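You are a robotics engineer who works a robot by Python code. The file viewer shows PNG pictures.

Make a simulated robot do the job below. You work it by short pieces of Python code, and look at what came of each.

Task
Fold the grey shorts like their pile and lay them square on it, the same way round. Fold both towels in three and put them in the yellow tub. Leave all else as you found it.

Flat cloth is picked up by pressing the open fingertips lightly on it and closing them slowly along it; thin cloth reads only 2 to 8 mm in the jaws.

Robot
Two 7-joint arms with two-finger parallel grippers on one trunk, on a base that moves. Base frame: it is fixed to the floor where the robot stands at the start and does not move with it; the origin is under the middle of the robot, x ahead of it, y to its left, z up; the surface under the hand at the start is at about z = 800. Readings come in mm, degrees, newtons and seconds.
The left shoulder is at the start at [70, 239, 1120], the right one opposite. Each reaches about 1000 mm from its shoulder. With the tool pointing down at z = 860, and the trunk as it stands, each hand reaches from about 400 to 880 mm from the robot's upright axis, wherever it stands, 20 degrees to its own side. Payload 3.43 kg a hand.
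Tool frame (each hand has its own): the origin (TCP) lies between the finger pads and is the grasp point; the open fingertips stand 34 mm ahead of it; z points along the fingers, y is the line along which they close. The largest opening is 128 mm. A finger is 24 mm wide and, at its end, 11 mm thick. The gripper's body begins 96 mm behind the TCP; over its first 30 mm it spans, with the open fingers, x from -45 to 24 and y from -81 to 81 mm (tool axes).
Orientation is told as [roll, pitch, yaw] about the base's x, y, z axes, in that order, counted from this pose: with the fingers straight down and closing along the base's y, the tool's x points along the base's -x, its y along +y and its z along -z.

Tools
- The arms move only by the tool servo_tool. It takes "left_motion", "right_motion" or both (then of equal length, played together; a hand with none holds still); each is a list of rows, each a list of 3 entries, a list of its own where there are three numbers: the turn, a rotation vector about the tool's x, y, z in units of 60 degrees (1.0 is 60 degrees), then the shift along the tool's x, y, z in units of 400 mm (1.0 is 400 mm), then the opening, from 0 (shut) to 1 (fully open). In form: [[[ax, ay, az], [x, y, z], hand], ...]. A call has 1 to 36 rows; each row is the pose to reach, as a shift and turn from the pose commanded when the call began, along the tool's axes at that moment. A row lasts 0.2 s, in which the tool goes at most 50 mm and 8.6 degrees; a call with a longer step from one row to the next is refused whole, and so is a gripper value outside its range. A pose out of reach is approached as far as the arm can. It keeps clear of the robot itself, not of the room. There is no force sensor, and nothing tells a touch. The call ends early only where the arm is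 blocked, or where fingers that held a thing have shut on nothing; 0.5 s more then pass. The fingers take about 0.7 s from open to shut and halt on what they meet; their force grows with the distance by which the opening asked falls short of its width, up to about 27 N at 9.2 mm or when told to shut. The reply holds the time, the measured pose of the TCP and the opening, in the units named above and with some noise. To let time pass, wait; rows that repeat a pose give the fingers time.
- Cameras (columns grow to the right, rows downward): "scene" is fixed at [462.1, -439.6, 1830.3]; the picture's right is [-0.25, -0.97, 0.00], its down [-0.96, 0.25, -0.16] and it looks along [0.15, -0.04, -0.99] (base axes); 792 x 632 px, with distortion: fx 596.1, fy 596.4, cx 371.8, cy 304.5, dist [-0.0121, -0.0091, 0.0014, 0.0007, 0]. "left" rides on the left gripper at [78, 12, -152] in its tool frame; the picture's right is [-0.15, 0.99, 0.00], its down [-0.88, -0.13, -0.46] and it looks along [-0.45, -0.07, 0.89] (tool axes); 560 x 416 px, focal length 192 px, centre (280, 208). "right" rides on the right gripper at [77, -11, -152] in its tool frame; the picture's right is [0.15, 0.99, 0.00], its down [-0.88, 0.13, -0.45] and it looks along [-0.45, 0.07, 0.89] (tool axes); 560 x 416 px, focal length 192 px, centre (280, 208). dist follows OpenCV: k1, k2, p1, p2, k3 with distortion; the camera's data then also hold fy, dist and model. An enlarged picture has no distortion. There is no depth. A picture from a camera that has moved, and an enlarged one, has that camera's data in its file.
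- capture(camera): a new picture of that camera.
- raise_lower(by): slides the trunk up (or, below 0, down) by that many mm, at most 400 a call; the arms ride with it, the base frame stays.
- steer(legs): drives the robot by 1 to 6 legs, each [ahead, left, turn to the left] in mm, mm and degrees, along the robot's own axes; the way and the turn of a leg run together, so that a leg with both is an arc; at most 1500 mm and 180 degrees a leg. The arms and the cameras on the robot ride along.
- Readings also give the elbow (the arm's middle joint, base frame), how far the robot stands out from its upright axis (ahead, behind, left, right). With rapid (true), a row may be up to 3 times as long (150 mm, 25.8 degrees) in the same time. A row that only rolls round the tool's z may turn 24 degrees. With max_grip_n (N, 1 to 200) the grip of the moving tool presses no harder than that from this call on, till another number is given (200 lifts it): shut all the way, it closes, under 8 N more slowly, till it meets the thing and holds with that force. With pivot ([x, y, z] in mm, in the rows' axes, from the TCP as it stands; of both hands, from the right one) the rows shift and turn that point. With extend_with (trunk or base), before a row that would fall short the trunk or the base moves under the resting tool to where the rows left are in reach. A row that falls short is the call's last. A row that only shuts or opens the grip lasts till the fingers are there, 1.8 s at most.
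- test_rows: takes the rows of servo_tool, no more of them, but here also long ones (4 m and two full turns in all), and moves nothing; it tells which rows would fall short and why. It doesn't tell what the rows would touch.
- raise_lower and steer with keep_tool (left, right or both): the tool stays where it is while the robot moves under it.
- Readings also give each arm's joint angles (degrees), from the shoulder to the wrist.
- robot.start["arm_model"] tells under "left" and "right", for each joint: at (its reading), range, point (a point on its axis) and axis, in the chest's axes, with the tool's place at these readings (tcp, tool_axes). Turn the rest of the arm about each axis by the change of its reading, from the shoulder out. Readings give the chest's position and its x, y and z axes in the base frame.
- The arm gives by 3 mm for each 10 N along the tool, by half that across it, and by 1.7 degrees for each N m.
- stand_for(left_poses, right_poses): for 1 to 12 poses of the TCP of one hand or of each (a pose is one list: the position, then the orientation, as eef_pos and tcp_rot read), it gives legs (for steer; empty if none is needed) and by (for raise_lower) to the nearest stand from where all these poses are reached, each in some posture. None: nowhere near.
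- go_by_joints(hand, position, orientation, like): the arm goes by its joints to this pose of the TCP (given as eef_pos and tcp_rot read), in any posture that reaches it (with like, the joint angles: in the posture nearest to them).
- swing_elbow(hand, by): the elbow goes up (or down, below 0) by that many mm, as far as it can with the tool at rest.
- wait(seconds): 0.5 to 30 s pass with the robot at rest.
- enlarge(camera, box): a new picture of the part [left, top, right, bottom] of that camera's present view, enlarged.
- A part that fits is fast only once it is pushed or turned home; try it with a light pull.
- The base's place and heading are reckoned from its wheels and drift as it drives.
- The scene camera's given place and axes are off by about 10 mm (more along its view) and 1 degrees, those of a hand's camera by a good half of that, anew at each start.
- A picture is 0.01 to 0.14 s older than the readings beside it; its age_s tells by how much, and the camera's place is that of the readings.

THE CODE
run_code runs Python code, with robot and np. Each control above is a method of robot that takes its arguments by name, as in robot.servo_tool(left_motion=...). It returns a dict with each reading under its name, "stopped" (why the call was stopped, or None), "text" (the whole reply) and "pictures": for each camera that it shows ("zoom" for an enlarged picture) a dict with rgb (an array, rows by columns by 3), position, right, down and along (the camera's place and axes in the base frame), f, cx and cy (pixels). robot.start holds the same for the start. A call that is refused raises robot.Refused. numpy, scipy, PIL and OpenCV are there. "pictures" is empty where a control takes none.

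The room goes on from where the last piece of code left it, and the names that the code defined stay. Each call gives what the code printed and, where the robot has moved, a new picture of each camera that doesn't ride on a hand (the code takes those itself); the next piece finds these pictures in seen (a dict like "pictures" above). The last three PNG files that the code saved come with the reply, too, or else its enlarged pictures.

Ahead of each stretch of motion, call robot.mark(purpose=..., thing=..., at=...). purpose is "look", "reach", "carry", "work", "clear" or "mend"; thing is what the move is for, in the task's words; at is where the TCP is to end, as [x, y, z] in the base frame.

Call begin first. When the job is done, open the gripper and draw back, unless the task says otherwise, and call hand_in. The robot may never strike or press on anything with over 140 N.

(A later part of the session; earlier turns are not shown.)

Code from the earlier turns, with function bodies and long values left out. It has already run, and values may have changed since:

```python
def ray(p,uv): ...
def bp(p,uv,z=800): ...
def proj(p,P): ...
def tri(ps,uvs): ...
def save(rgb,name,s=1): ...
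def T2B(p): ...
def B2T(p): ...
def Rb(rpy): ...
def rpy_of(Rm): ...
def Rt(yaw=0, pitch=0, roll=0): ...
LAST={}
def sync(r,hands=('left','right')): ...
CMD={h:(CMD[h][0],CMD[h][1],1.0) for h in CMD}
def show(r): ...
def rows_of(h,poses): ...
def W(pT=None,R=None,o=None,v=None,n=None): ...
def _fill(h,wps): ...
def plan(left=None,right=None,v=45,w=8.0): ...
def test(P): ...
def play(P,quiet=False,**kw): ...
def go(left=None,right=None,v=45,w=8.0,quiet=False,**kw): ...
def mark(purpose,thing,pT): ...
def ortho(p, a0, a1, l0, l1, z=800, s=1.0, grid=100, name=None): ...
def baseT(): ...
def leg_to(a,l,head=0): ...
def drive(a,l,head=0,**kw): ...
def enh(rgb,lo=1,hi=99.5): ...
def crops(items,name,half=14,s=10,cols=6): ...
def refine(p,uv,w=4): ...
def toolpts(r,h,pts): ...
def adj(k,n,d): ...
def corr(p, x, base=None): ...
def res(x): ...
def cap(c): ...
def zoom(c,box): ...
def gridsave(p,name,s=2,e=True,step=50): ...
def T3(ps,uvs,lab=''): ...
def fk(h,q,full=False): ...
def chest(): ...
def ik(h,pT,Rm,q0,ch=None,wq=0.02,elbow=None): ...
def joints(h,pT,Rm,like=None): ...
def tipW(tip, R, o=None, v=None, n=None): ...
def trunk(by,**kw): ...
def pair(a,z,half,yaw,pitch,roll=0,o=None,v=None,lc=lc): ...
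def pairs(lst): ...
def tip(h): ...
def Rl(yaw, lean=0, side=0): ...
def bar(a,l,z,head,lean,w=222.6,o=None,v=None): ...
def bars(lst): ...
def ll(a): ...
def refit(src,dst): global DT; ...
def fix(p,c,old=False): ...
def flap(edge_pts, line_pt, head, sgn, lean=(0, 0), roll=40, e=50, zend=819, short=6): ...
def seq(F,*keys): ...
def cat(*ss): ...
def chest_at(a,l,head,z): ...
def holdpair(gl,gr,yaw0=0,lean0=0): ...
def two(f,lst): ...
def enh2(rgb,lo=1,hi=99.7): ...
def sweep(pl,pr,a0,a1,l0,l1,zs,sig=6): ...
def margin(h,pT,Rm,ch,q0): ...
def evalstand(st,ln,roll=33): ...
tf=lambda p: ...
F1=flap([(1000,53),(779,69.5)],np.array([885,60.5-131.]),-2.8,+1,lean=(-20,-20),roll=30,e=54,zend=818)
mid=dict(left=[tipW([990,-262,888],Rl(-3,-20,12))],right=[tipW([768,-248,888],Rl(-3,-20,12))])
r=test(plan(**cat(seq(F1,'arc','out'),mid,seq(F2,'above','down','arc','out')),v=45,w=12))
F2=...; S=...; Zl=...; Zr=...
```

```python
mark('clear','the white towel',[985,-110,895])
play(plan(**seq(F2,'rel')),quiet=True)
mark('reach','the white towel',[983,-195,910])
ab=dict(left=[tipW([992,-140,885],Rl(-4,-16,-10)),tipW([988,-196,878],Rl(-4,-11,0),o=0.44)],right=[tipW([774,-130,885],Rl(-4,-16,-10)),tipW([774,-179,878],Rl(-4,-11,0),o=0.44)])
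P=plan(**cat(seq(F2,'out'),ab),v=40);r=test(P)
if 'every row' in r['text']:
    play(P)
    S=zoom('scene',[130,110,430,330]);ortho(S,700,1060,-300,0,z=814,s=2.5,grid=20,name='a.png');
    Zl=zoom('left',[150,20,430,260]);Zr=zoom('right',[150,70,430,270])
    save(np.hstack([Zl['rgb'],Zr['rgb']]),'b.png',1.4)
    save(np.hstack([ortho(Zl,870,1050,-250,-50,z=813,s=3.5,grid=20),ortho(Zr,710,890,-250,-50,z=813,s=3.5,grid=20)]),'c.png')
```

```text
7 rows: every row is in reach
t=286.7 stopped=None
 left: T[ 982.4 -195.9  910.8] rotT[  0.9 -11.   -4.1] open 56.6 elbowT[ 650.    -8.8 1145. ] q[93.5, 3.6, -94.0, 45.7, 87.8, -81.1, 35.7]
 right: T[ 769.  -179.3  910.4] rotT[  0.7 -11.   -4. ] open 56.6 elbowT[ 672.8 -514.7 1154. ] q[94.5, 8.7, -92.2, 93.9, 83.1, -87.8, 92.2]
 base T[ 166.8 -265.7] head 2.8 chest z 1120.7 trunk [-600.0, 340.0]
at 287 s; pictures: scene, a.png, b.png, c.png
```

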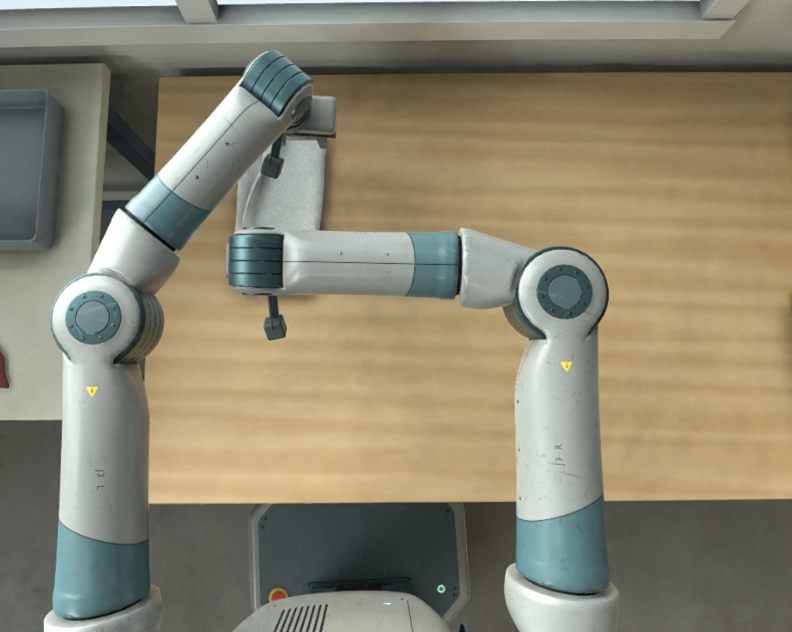

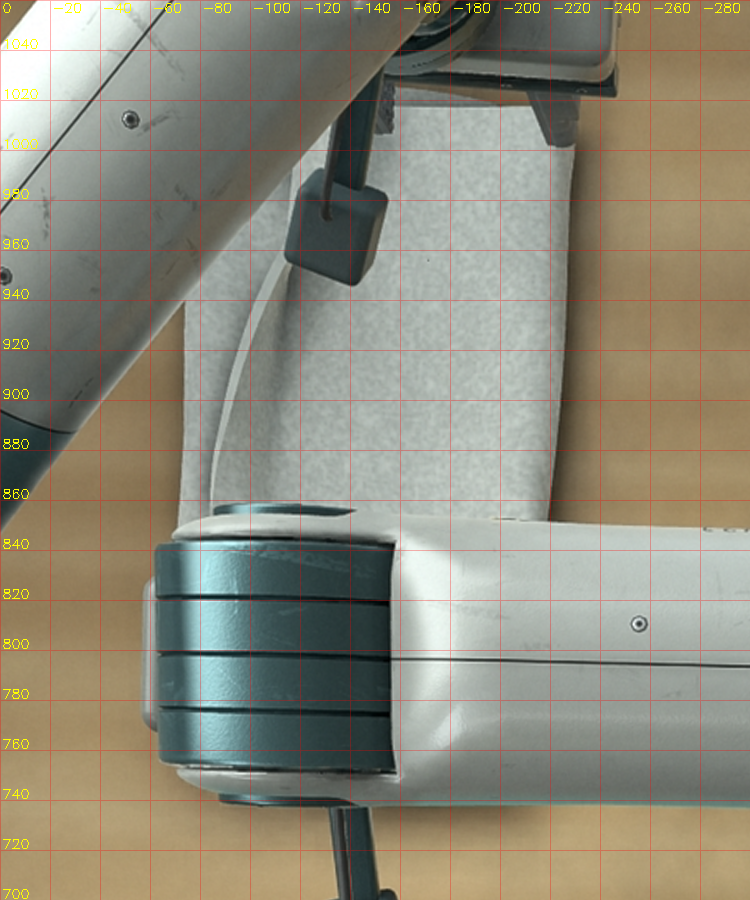

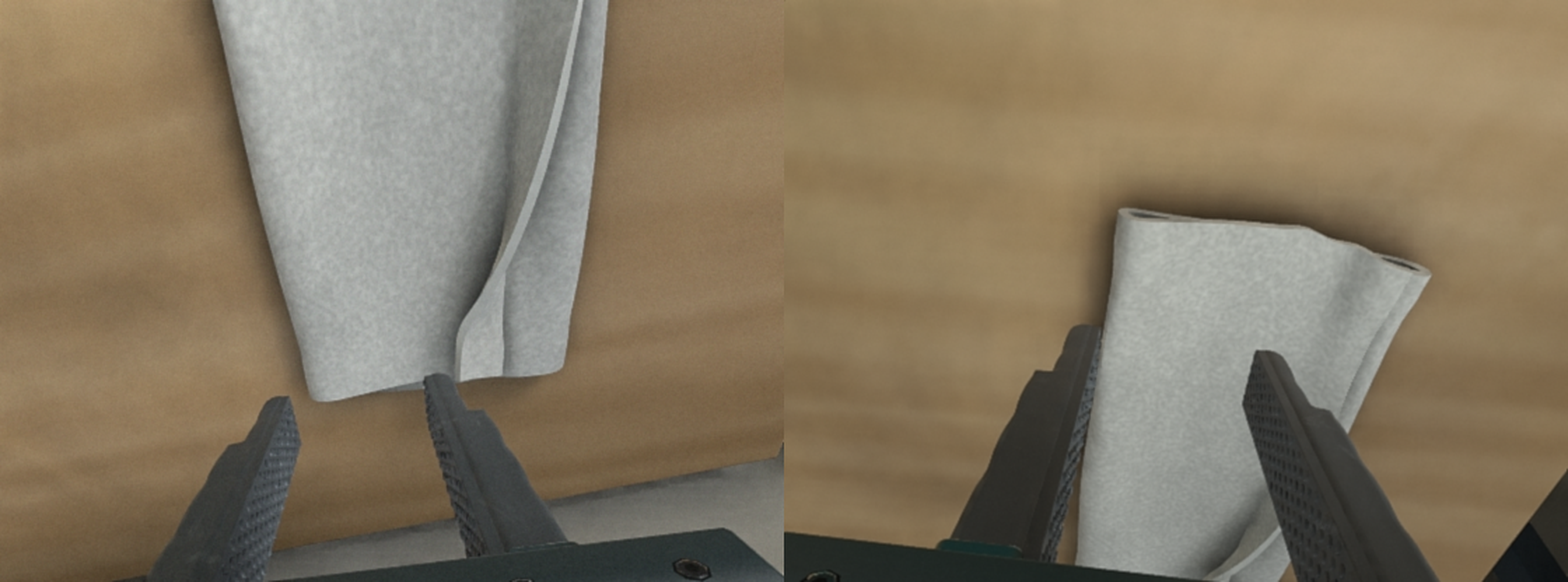

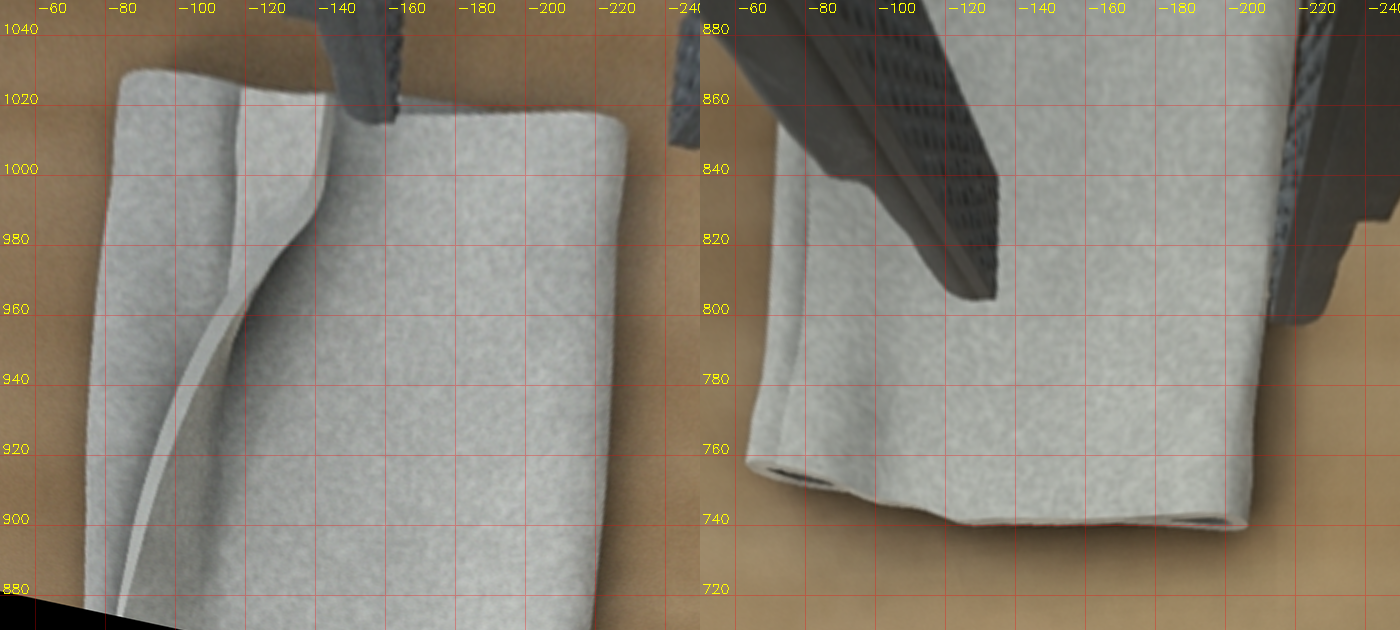

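```python
import inspect
pl=cap('left');pr_=cap('right');ps=cap('scene')
save(np.hstack([pl['rgb'],pr_['rgb']]),'hands.png',1.6)
uv=proj(ps,T2B(np.array([[700,-20,800],[1080,-20,800],[700,-280,800],[1080,-280,800]])))
print(uv)
z=zoom('scene',[uv[:,0].min()-10,uv[:,1].min()-10,uv[:,0].max()+10,uv[:,1].max()+10])
save(z['rgb'],'z.png')
print(tip('left'),tip('right'))
o1=ortho(pl,700,1100,-300,0,z=812,s=2,grid=50)
o2=ortho(pr_,700,1100,-300,0,z=812,s=2,grid=50)
save(np.hstack([o1,o2]),'o.png')
```

```text
[[204.1 318.1]
 [212.6 111.7]
 [354.4 317.5]
 [354.8 110.6]]
[ 988. -196.  878.] [ 774. -179.  878.]
at 287 s; pictures: hands.png, z.png, o.png
```

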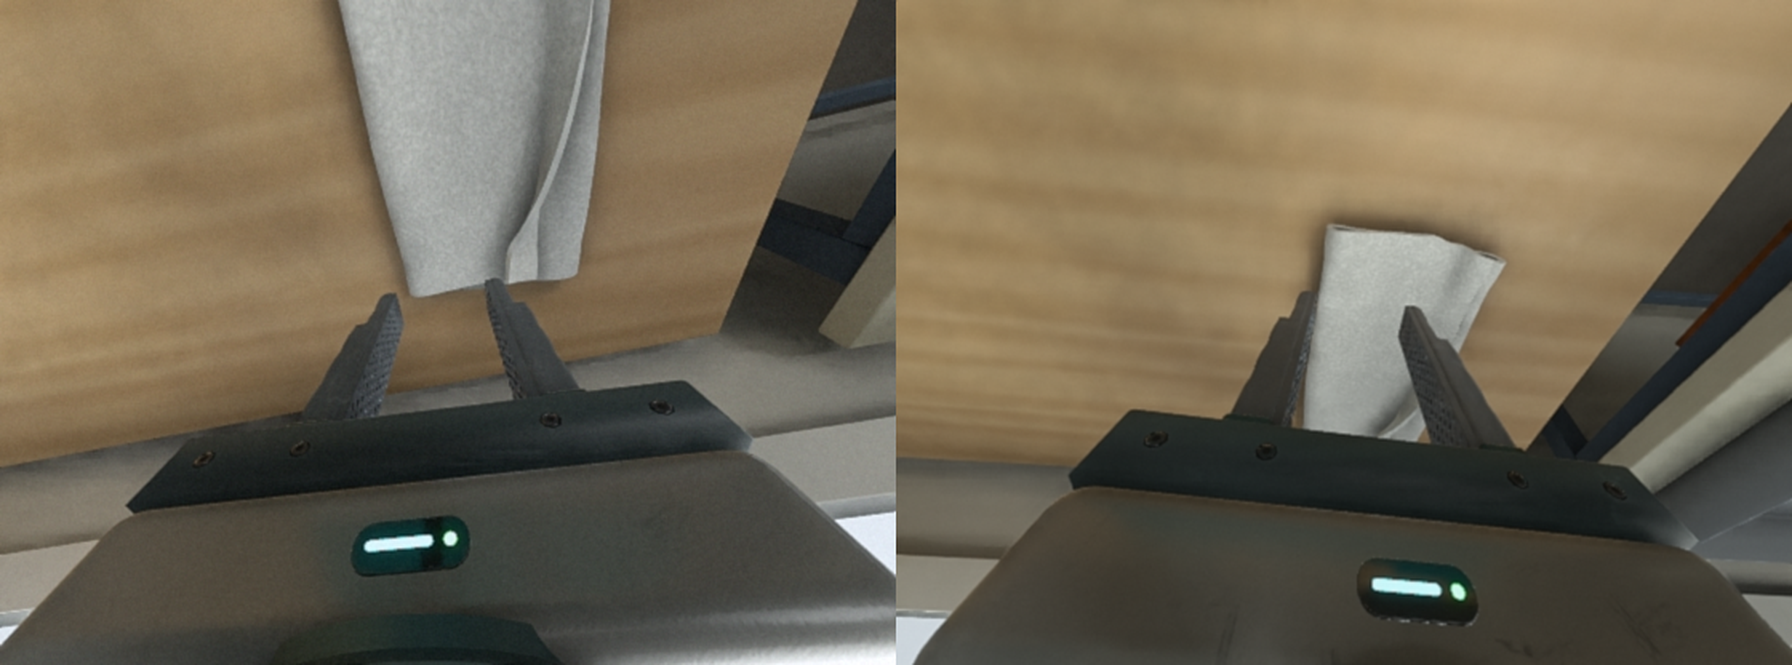

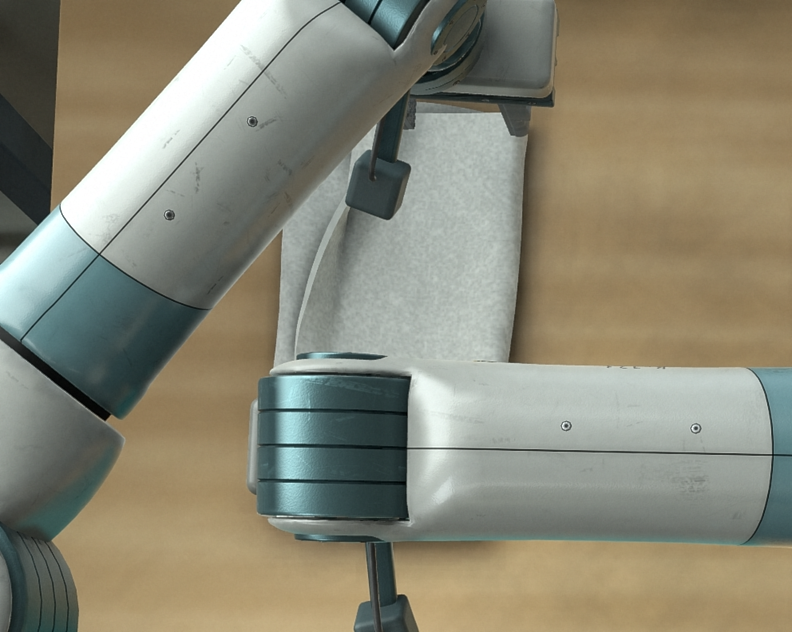

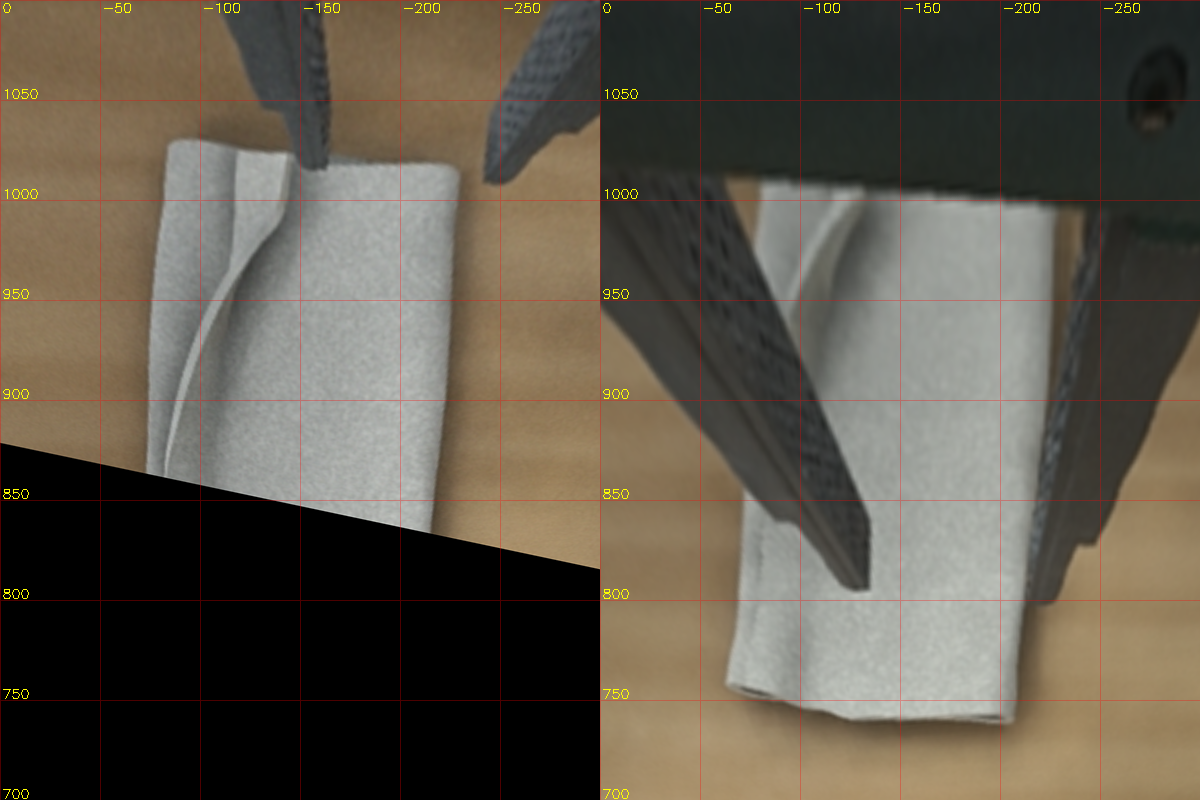

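```python
gl=np.array([988.,-197.]);gr=np.array([774.,-180.])
R0=Rl(-4,-11,0)
mark('reach','white towel',[881,-188,841])
P=plan(left=[tipW([*gl,822],R0,0.44,v=35),tipW([*gl,807],R0,0.44,v=10),tipW([*gl,807.3],R0,0.0,n=6),tipW([*gl,807.6],R0,0.0,n=1)],
       right=[tipW([*gr,822],R0,0.44,v=35),tipW([*gr,807],R0,0.44,v=10),tipW([*gr,807.3],R0,0.0,n=6),tipW([*gr,807.6],R0,0.0,n=1)])
r=test(P); assert 'every row' in r['text']
r=play(P)
pl=cap('left');pr_=cap('right')
save(np.hstack([pl['rgb'],pr_['rgb']]),'hands.png',1.6)
```

```text
11 rows: every row is in reach
t=290.7 stopped=None
 left: T[ 982.1 -196.9  843.1] rotT[  0.8 -10.9  -4.1] open 11.3 elbowT[ 650.5  -14.9 1105. ] q[87.7, 2.9, -94.3, 44.1, 84.5, -76.7, 35.5]
 right: T[ 769.4 -179.3  844.4] rotT[  1.  -11.1  -4. ] open 12.5 elbowT[ 674.5 -513.2 1114. ] q[89.1, 8.6, -95.9, 93.4, 77.3, -83.5, 92.9]
 base T[ 166.8 -265.6] head 2.8 chest z 1123.9 trunk [-600.0, 340.0]
at 291 s; pictures: scene, hands.png
```

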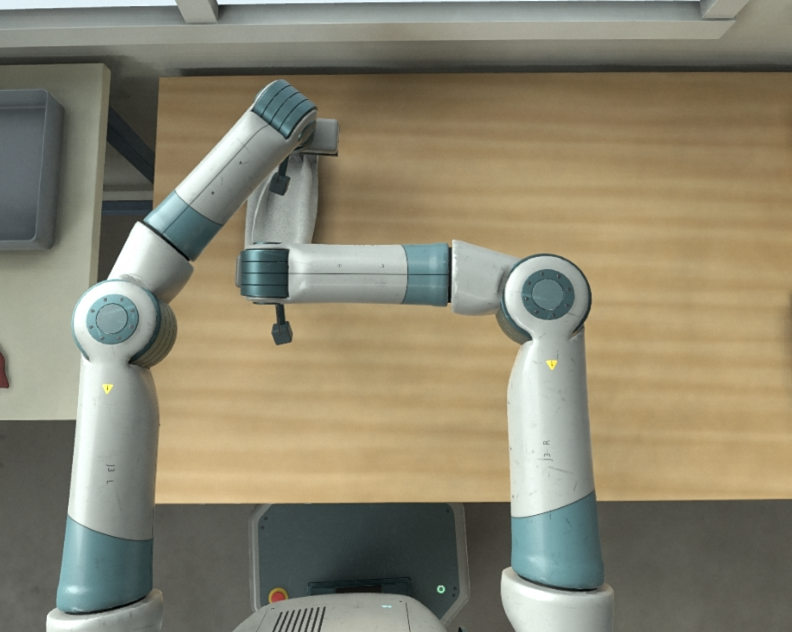

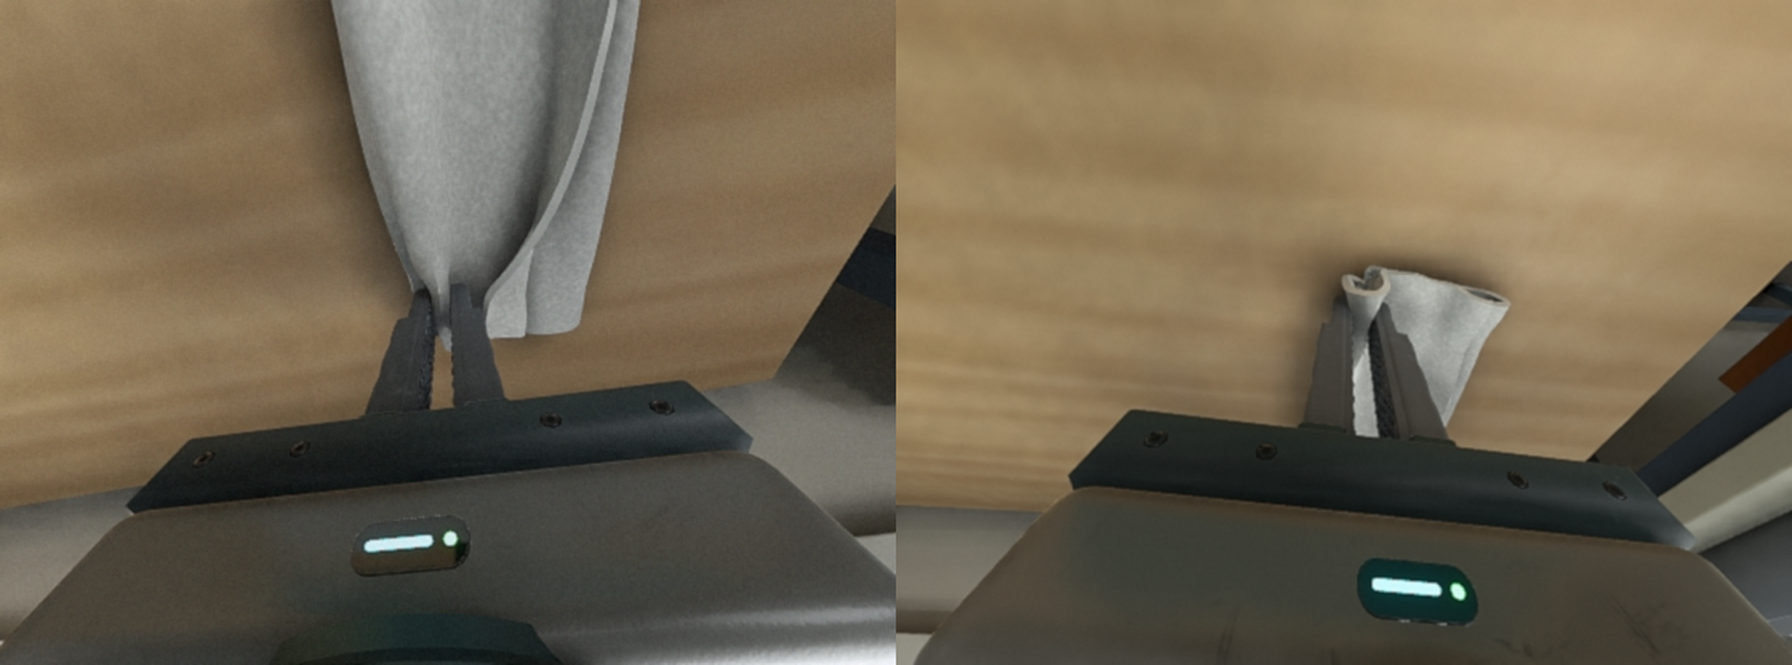

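```python
z1=zoom('right',[255,140,395,244]);z2=zoom('left',[230,130,370,234])
save(z1['rgb'],'z1.png');save(z2['rgb'],'z2.png')
```

```text
at 291 s; pictures: z1.png, z2.png
```

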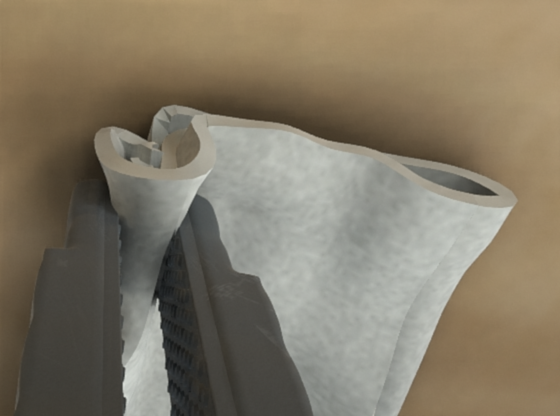

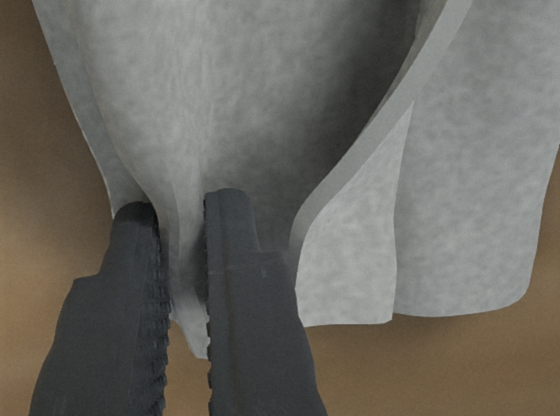

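```python
hp=holdpair(gl,gr,-4,-11)
c=(gl+gr)/2
mark('carry','white towel',[860,-280,1049])
P=plan(**two(hp,[(c[0],c[1]+6,835,0,0,0.0,14),(c[0]+2,c[1]+30,890,0,0,0.0,22),(c[0]+2,c[1]+30,950,8,0,0.0,30),(872,-200,1000,45,0,0.0,35),(860,-280,1015,100,0,0.0,35)]),w=7)
r=test(P)
```

```text
23 rows: every row is in reach
at 291 s; pictures: scene
```

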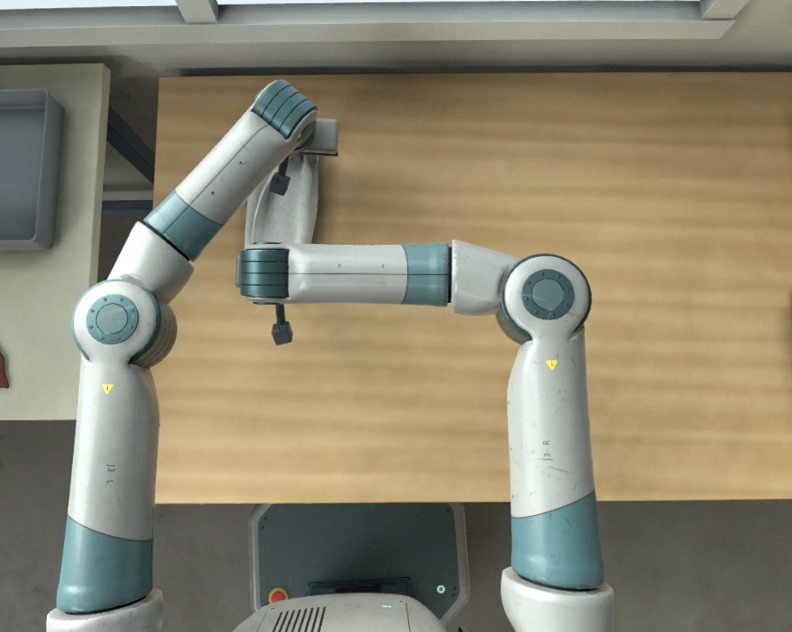

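```python
r=play(P)
pl=cap('left');pr_=cap('right');ps=cap('scene')
save(np.hstack([pl['rgb'],pr_['rgb']]),'hands.png',1.6)
uv=proj(ps,T2B(np.array([[720,-80,950],[960,-80,950],[720,-480,950],[960,-480,950]])))
z=zoom('scene',[uv[:,0].min()-10,uv[:,1].min()-10,uv[:,0].max()+10,uv[:,1].max()+10])
save(z['rgb'],'z.png')
```

```text
t=296.6 stopped=None
 left: T[ 851.6 -179.3 1048.1] rotT[  1.  -11.   95.8] open 9.8 elbowT[ 627.6   26.8 1254. ] q[108.2, 8.5, -97.7, 65.1, 103.3, -103.0, 148.3]
 right: T[ 872.4 -393.7 1048.1] rotT[  0.9 -11.   95.8] open 11.3 elbowT[ 640.5 -660.1 1182. ] q[97.3, 28.4, -77.1, 74.0, 100.3, -100.3, -44.5]
 base T[ 166.8 -265.6] head 2.8 chest z 1123.9 trunk [-604.0, 336.0]
at 297 s; pictures: scene, hands.png, z.png
```

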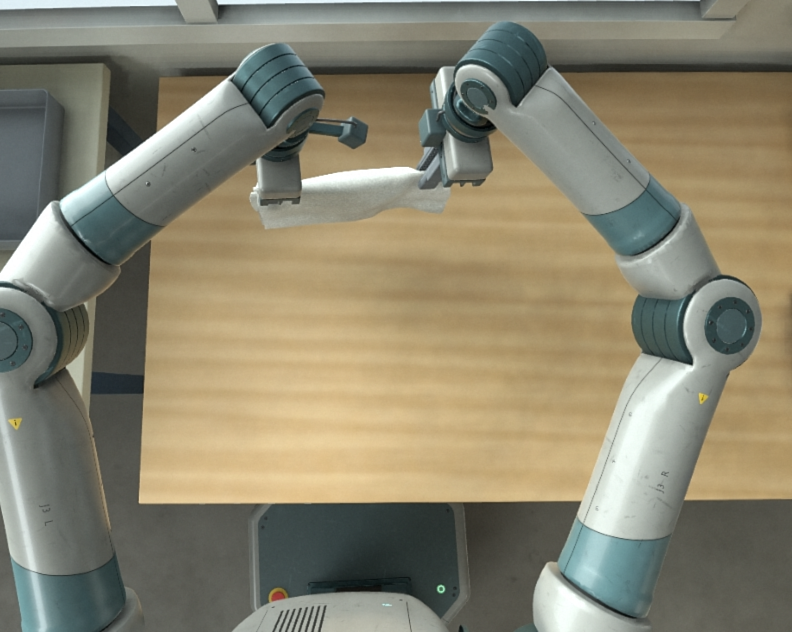

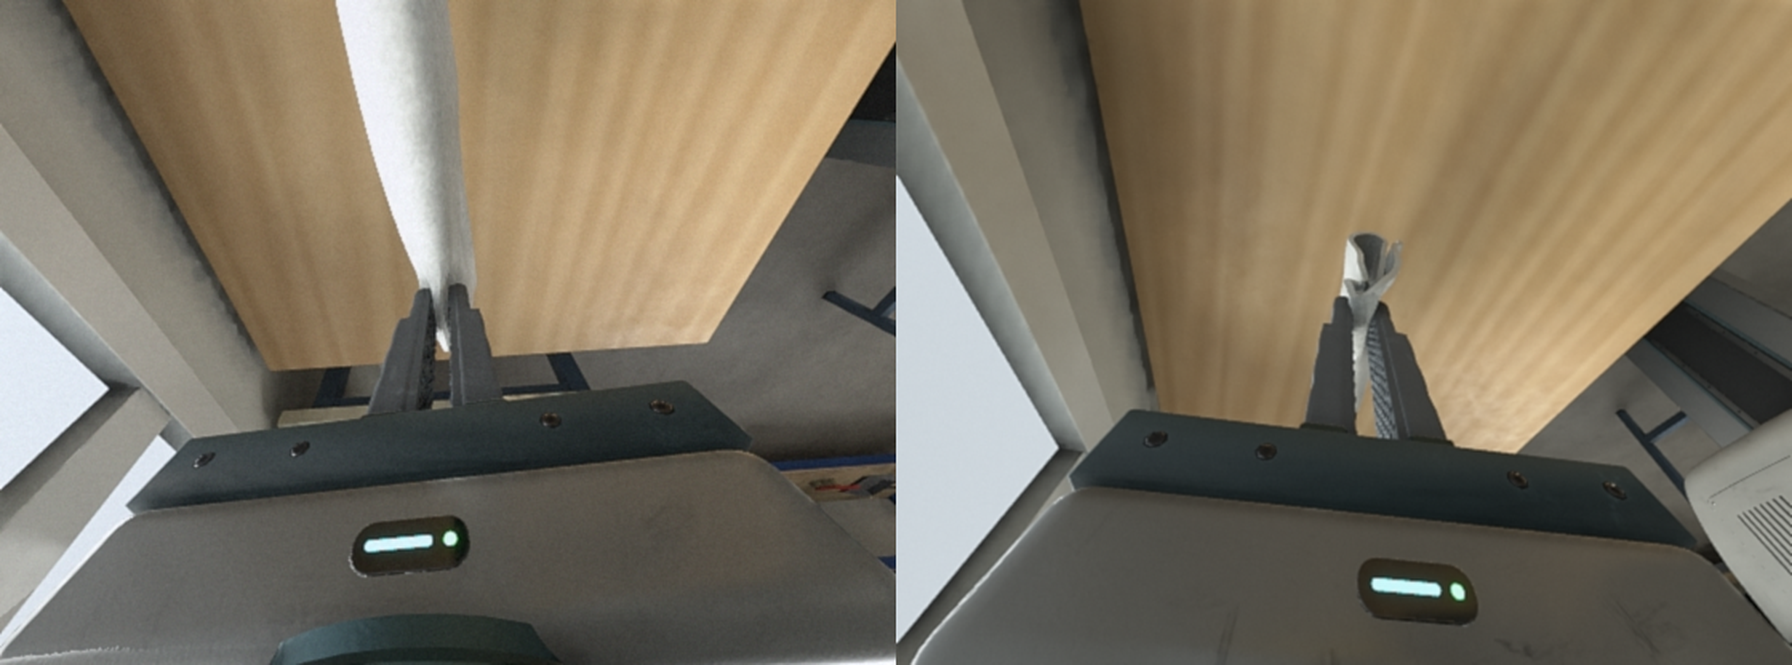

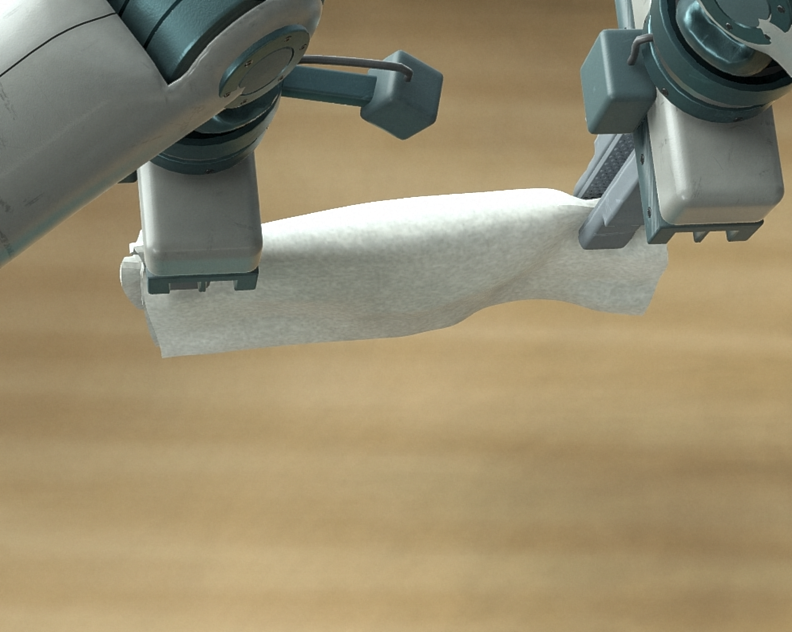

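```python
z1=zoom('right',[245,125,345,200]);save(z1['rgb'],'z1.png',1.5)
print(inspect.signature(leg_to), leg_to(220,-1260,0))
```

```text
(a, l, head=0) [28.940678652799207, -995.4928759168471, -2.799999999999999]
at 297 s; pictures: z1.png
```

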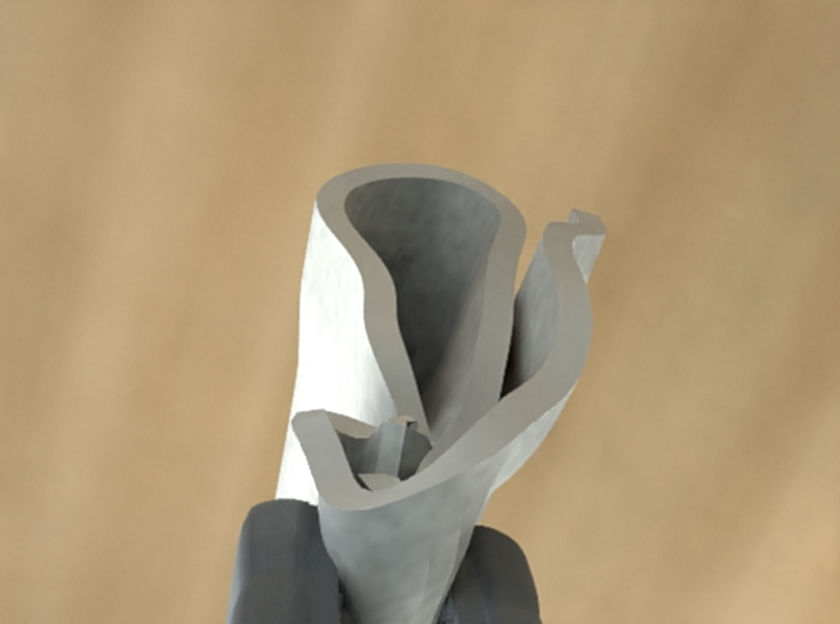

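```python
mark('carry','white towel',[912,-1310,1049])
r=drive(220,-1260,0)
pl=cap('left');pr_=cap('right')
save(np.hstack([pl['rgb'],pr_['rgb']]),'hands.png',1.6)
o1=ortho(pl,740,1200,-1600,-1020,z=868,s=1.5,grid=50)
o2=ortho(pr_,740,1200,-1600,-1020,z=868,s=1.5,grid=50)
save(np.hstack([o1,o2]),'o.png')
o1=ortho(pl,740,1200,-1600,-1020,z=815,s=1.5,grid=50)
o2=ortho(pr_,740,1200,-1600,-1020,z=815,s=1.5,grid=50)
save(np.hstack([o1,o2]),'o2.png')
print(tip('left'),tip('right'))
```

```text
t=302.2 stopped=None
 left: T[  907.7 -1205.6  1047.8] rotT[  1.1 -11.   92.5] open 9.8 elbowT[ 696.2 -986.3 1254. ] q[108.2, 8.4, -97.7, 65.0, 103.3, -103.0, 148.4]
 right: T[  915.9 -1419.9  1048. ] rotT[  0.9 -11.   92.6] open 11.3 elbowT[  668.5 -1671.1  1182. ] q[97.3, 28.3, -77.1, 73.9, 100.3, -100.3, -44.7]
 base T[  214.9 -1252.2] head -0.5 chest z 1123.9 trunk [-604.0, 336.0]
[  906.7 -1199.1  1014.4] [  915.1 -1413.5  1014.6]
at 302 s; pictures: scene, hands.png, o.png, o2.png
```

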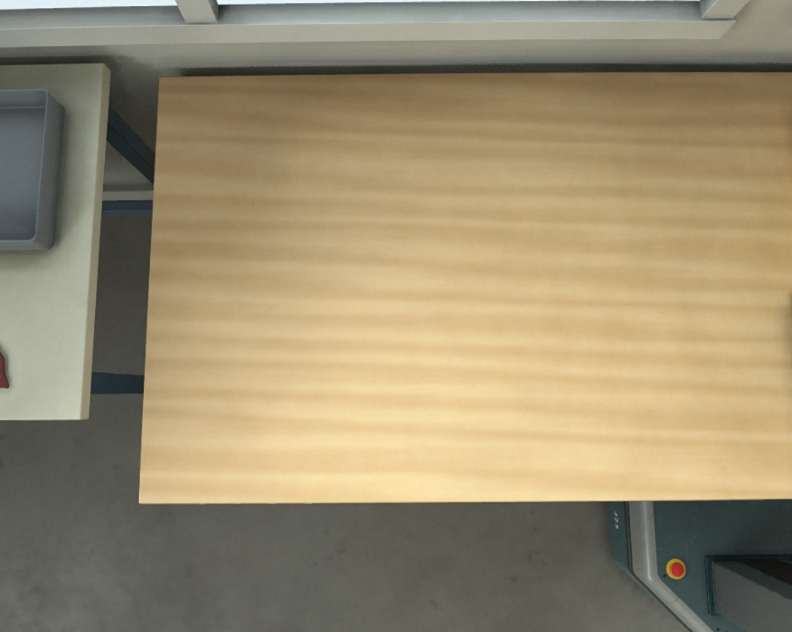

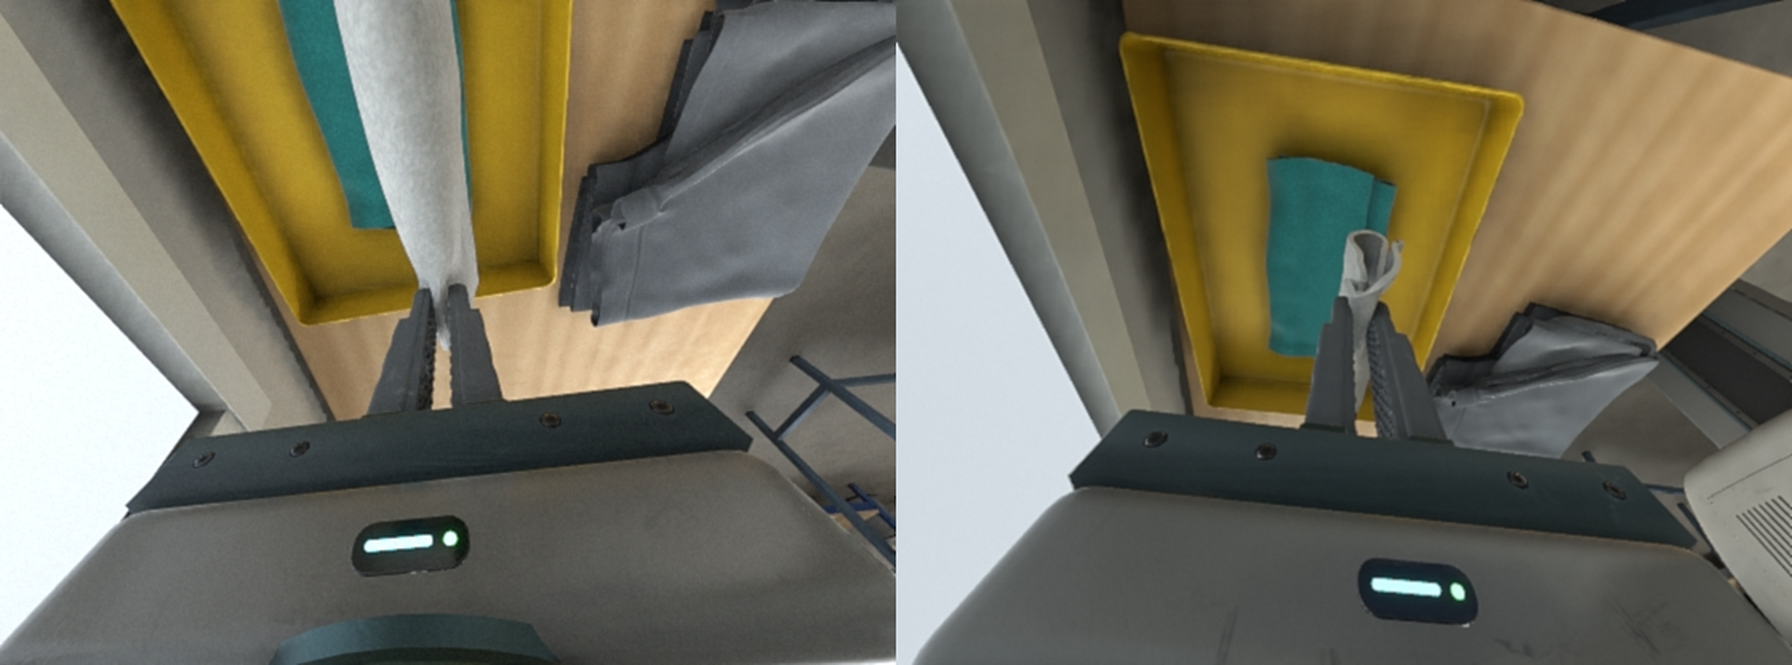

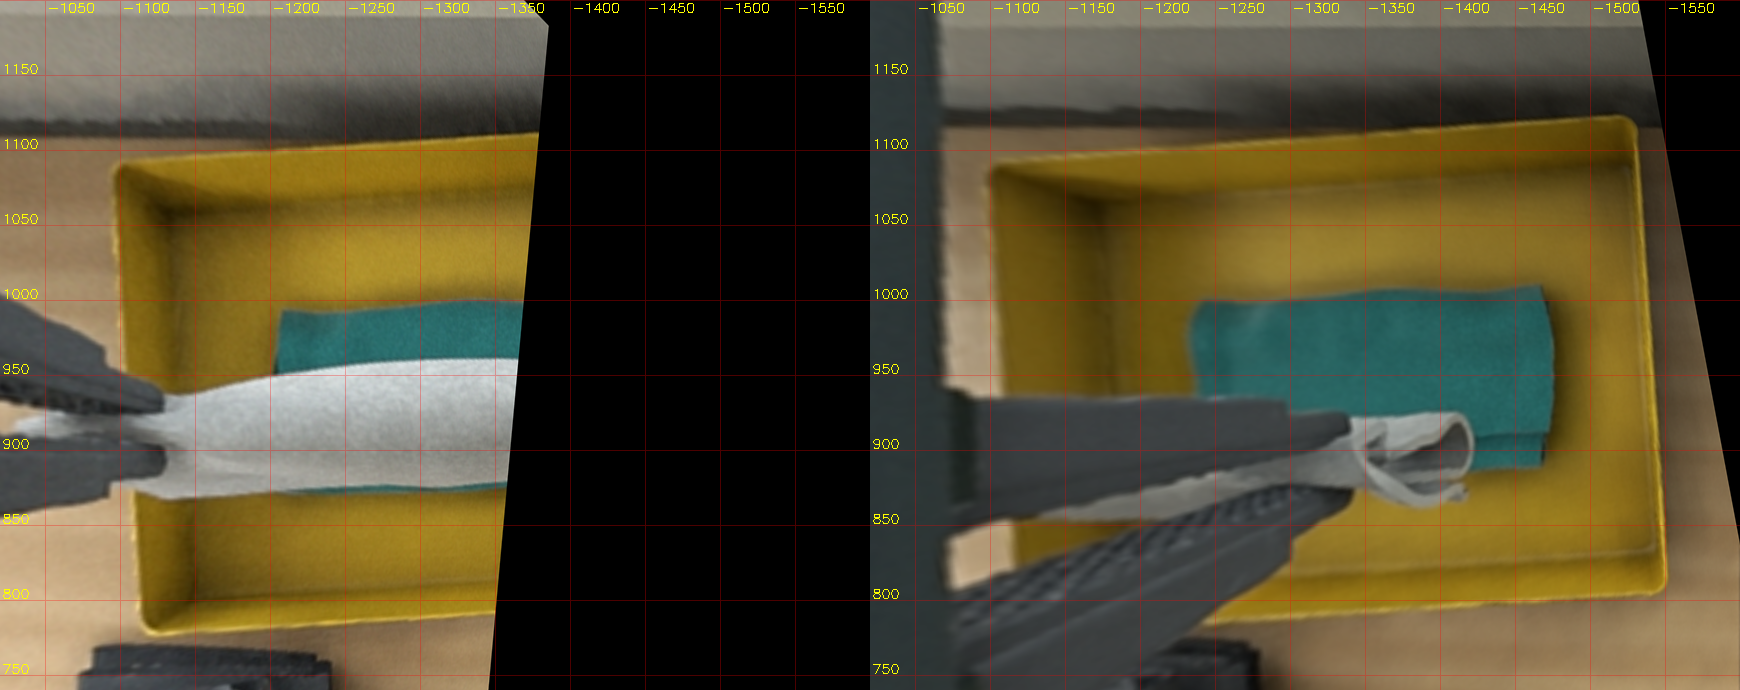

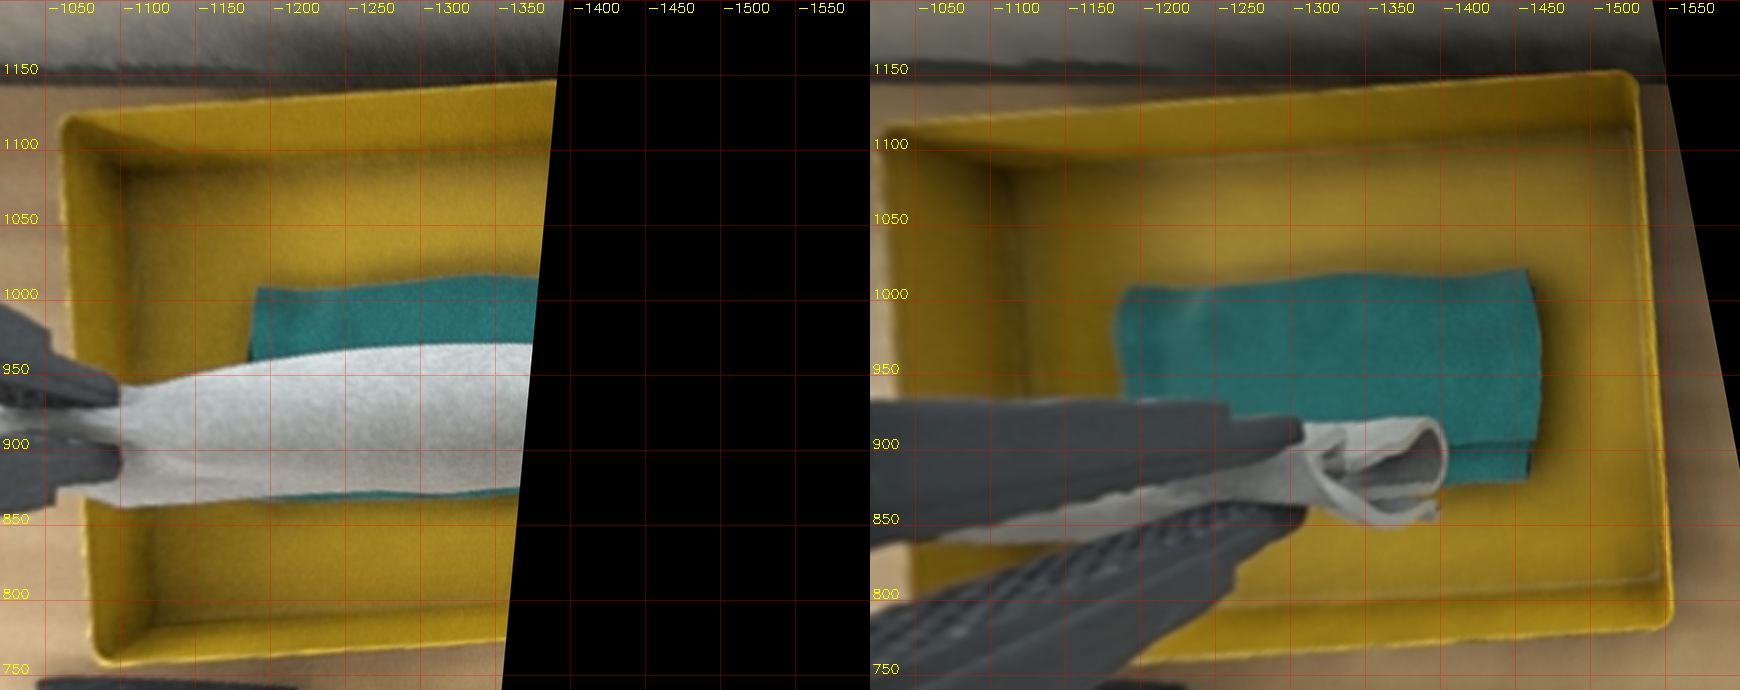

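```python
L=-1325;tn=97.3
mark('carry','white towel',[977,L,858])
P=plan(**two(hp,[(866,L+4,960,tn,0,0.0,25),(866,L,935,tn,0,0.0,16),(877,L,912,tn,0,0.0,14),(905,L,888,tn,0,0.0,14),(950,L,857,tn,0,0.0,14),(978,L,837,tn,0,0.0,12),(977,L,825,tn,0,0.0,7)]))
r=test(P); assert 'every row' in r['text']
r=play(P)
pl=cap('left');pr_=cap('right')
save(np.hstack([pl['rgb'],pr_['rgb']]),'hands.png',1.6)
o1=ortho(pl,780,1120,-1560,-1100,z=822,s=2,grid=50)
o2=ortho(pr_,780,1120,-1560,-1100,z=822,s=2,grid=50)
save(np.hstack([o1,o2]),'o2.png')
```

```text
19 rows: every row is in reach
t=306.6 stopped=None
 left: T[  972.4 -1224.6   860.5] rotT[  0.9 -11.3  93.1] open 9.8 elbowT[  715.6 -1054.7  1132. ] q[91.9, -0.7, -102.0, 44.7, 93.0, -91.8, 138.7]
 right: T[  982.8 -1438.2   861.6] rotT[  0.8 -11.1  93.3] open 11.3 elbowT[  684.  -1639.3  1084. ] q[83.5, 23.7, -80.0, 58.2, 90.9, -88.0, -60.2]
 base T[  214.9 -1252.2] head -0.5 chest z 1124.1 trunk [-604.0, 336.0]
at 307 s; pictures: scene, hands.png, o2.png
```

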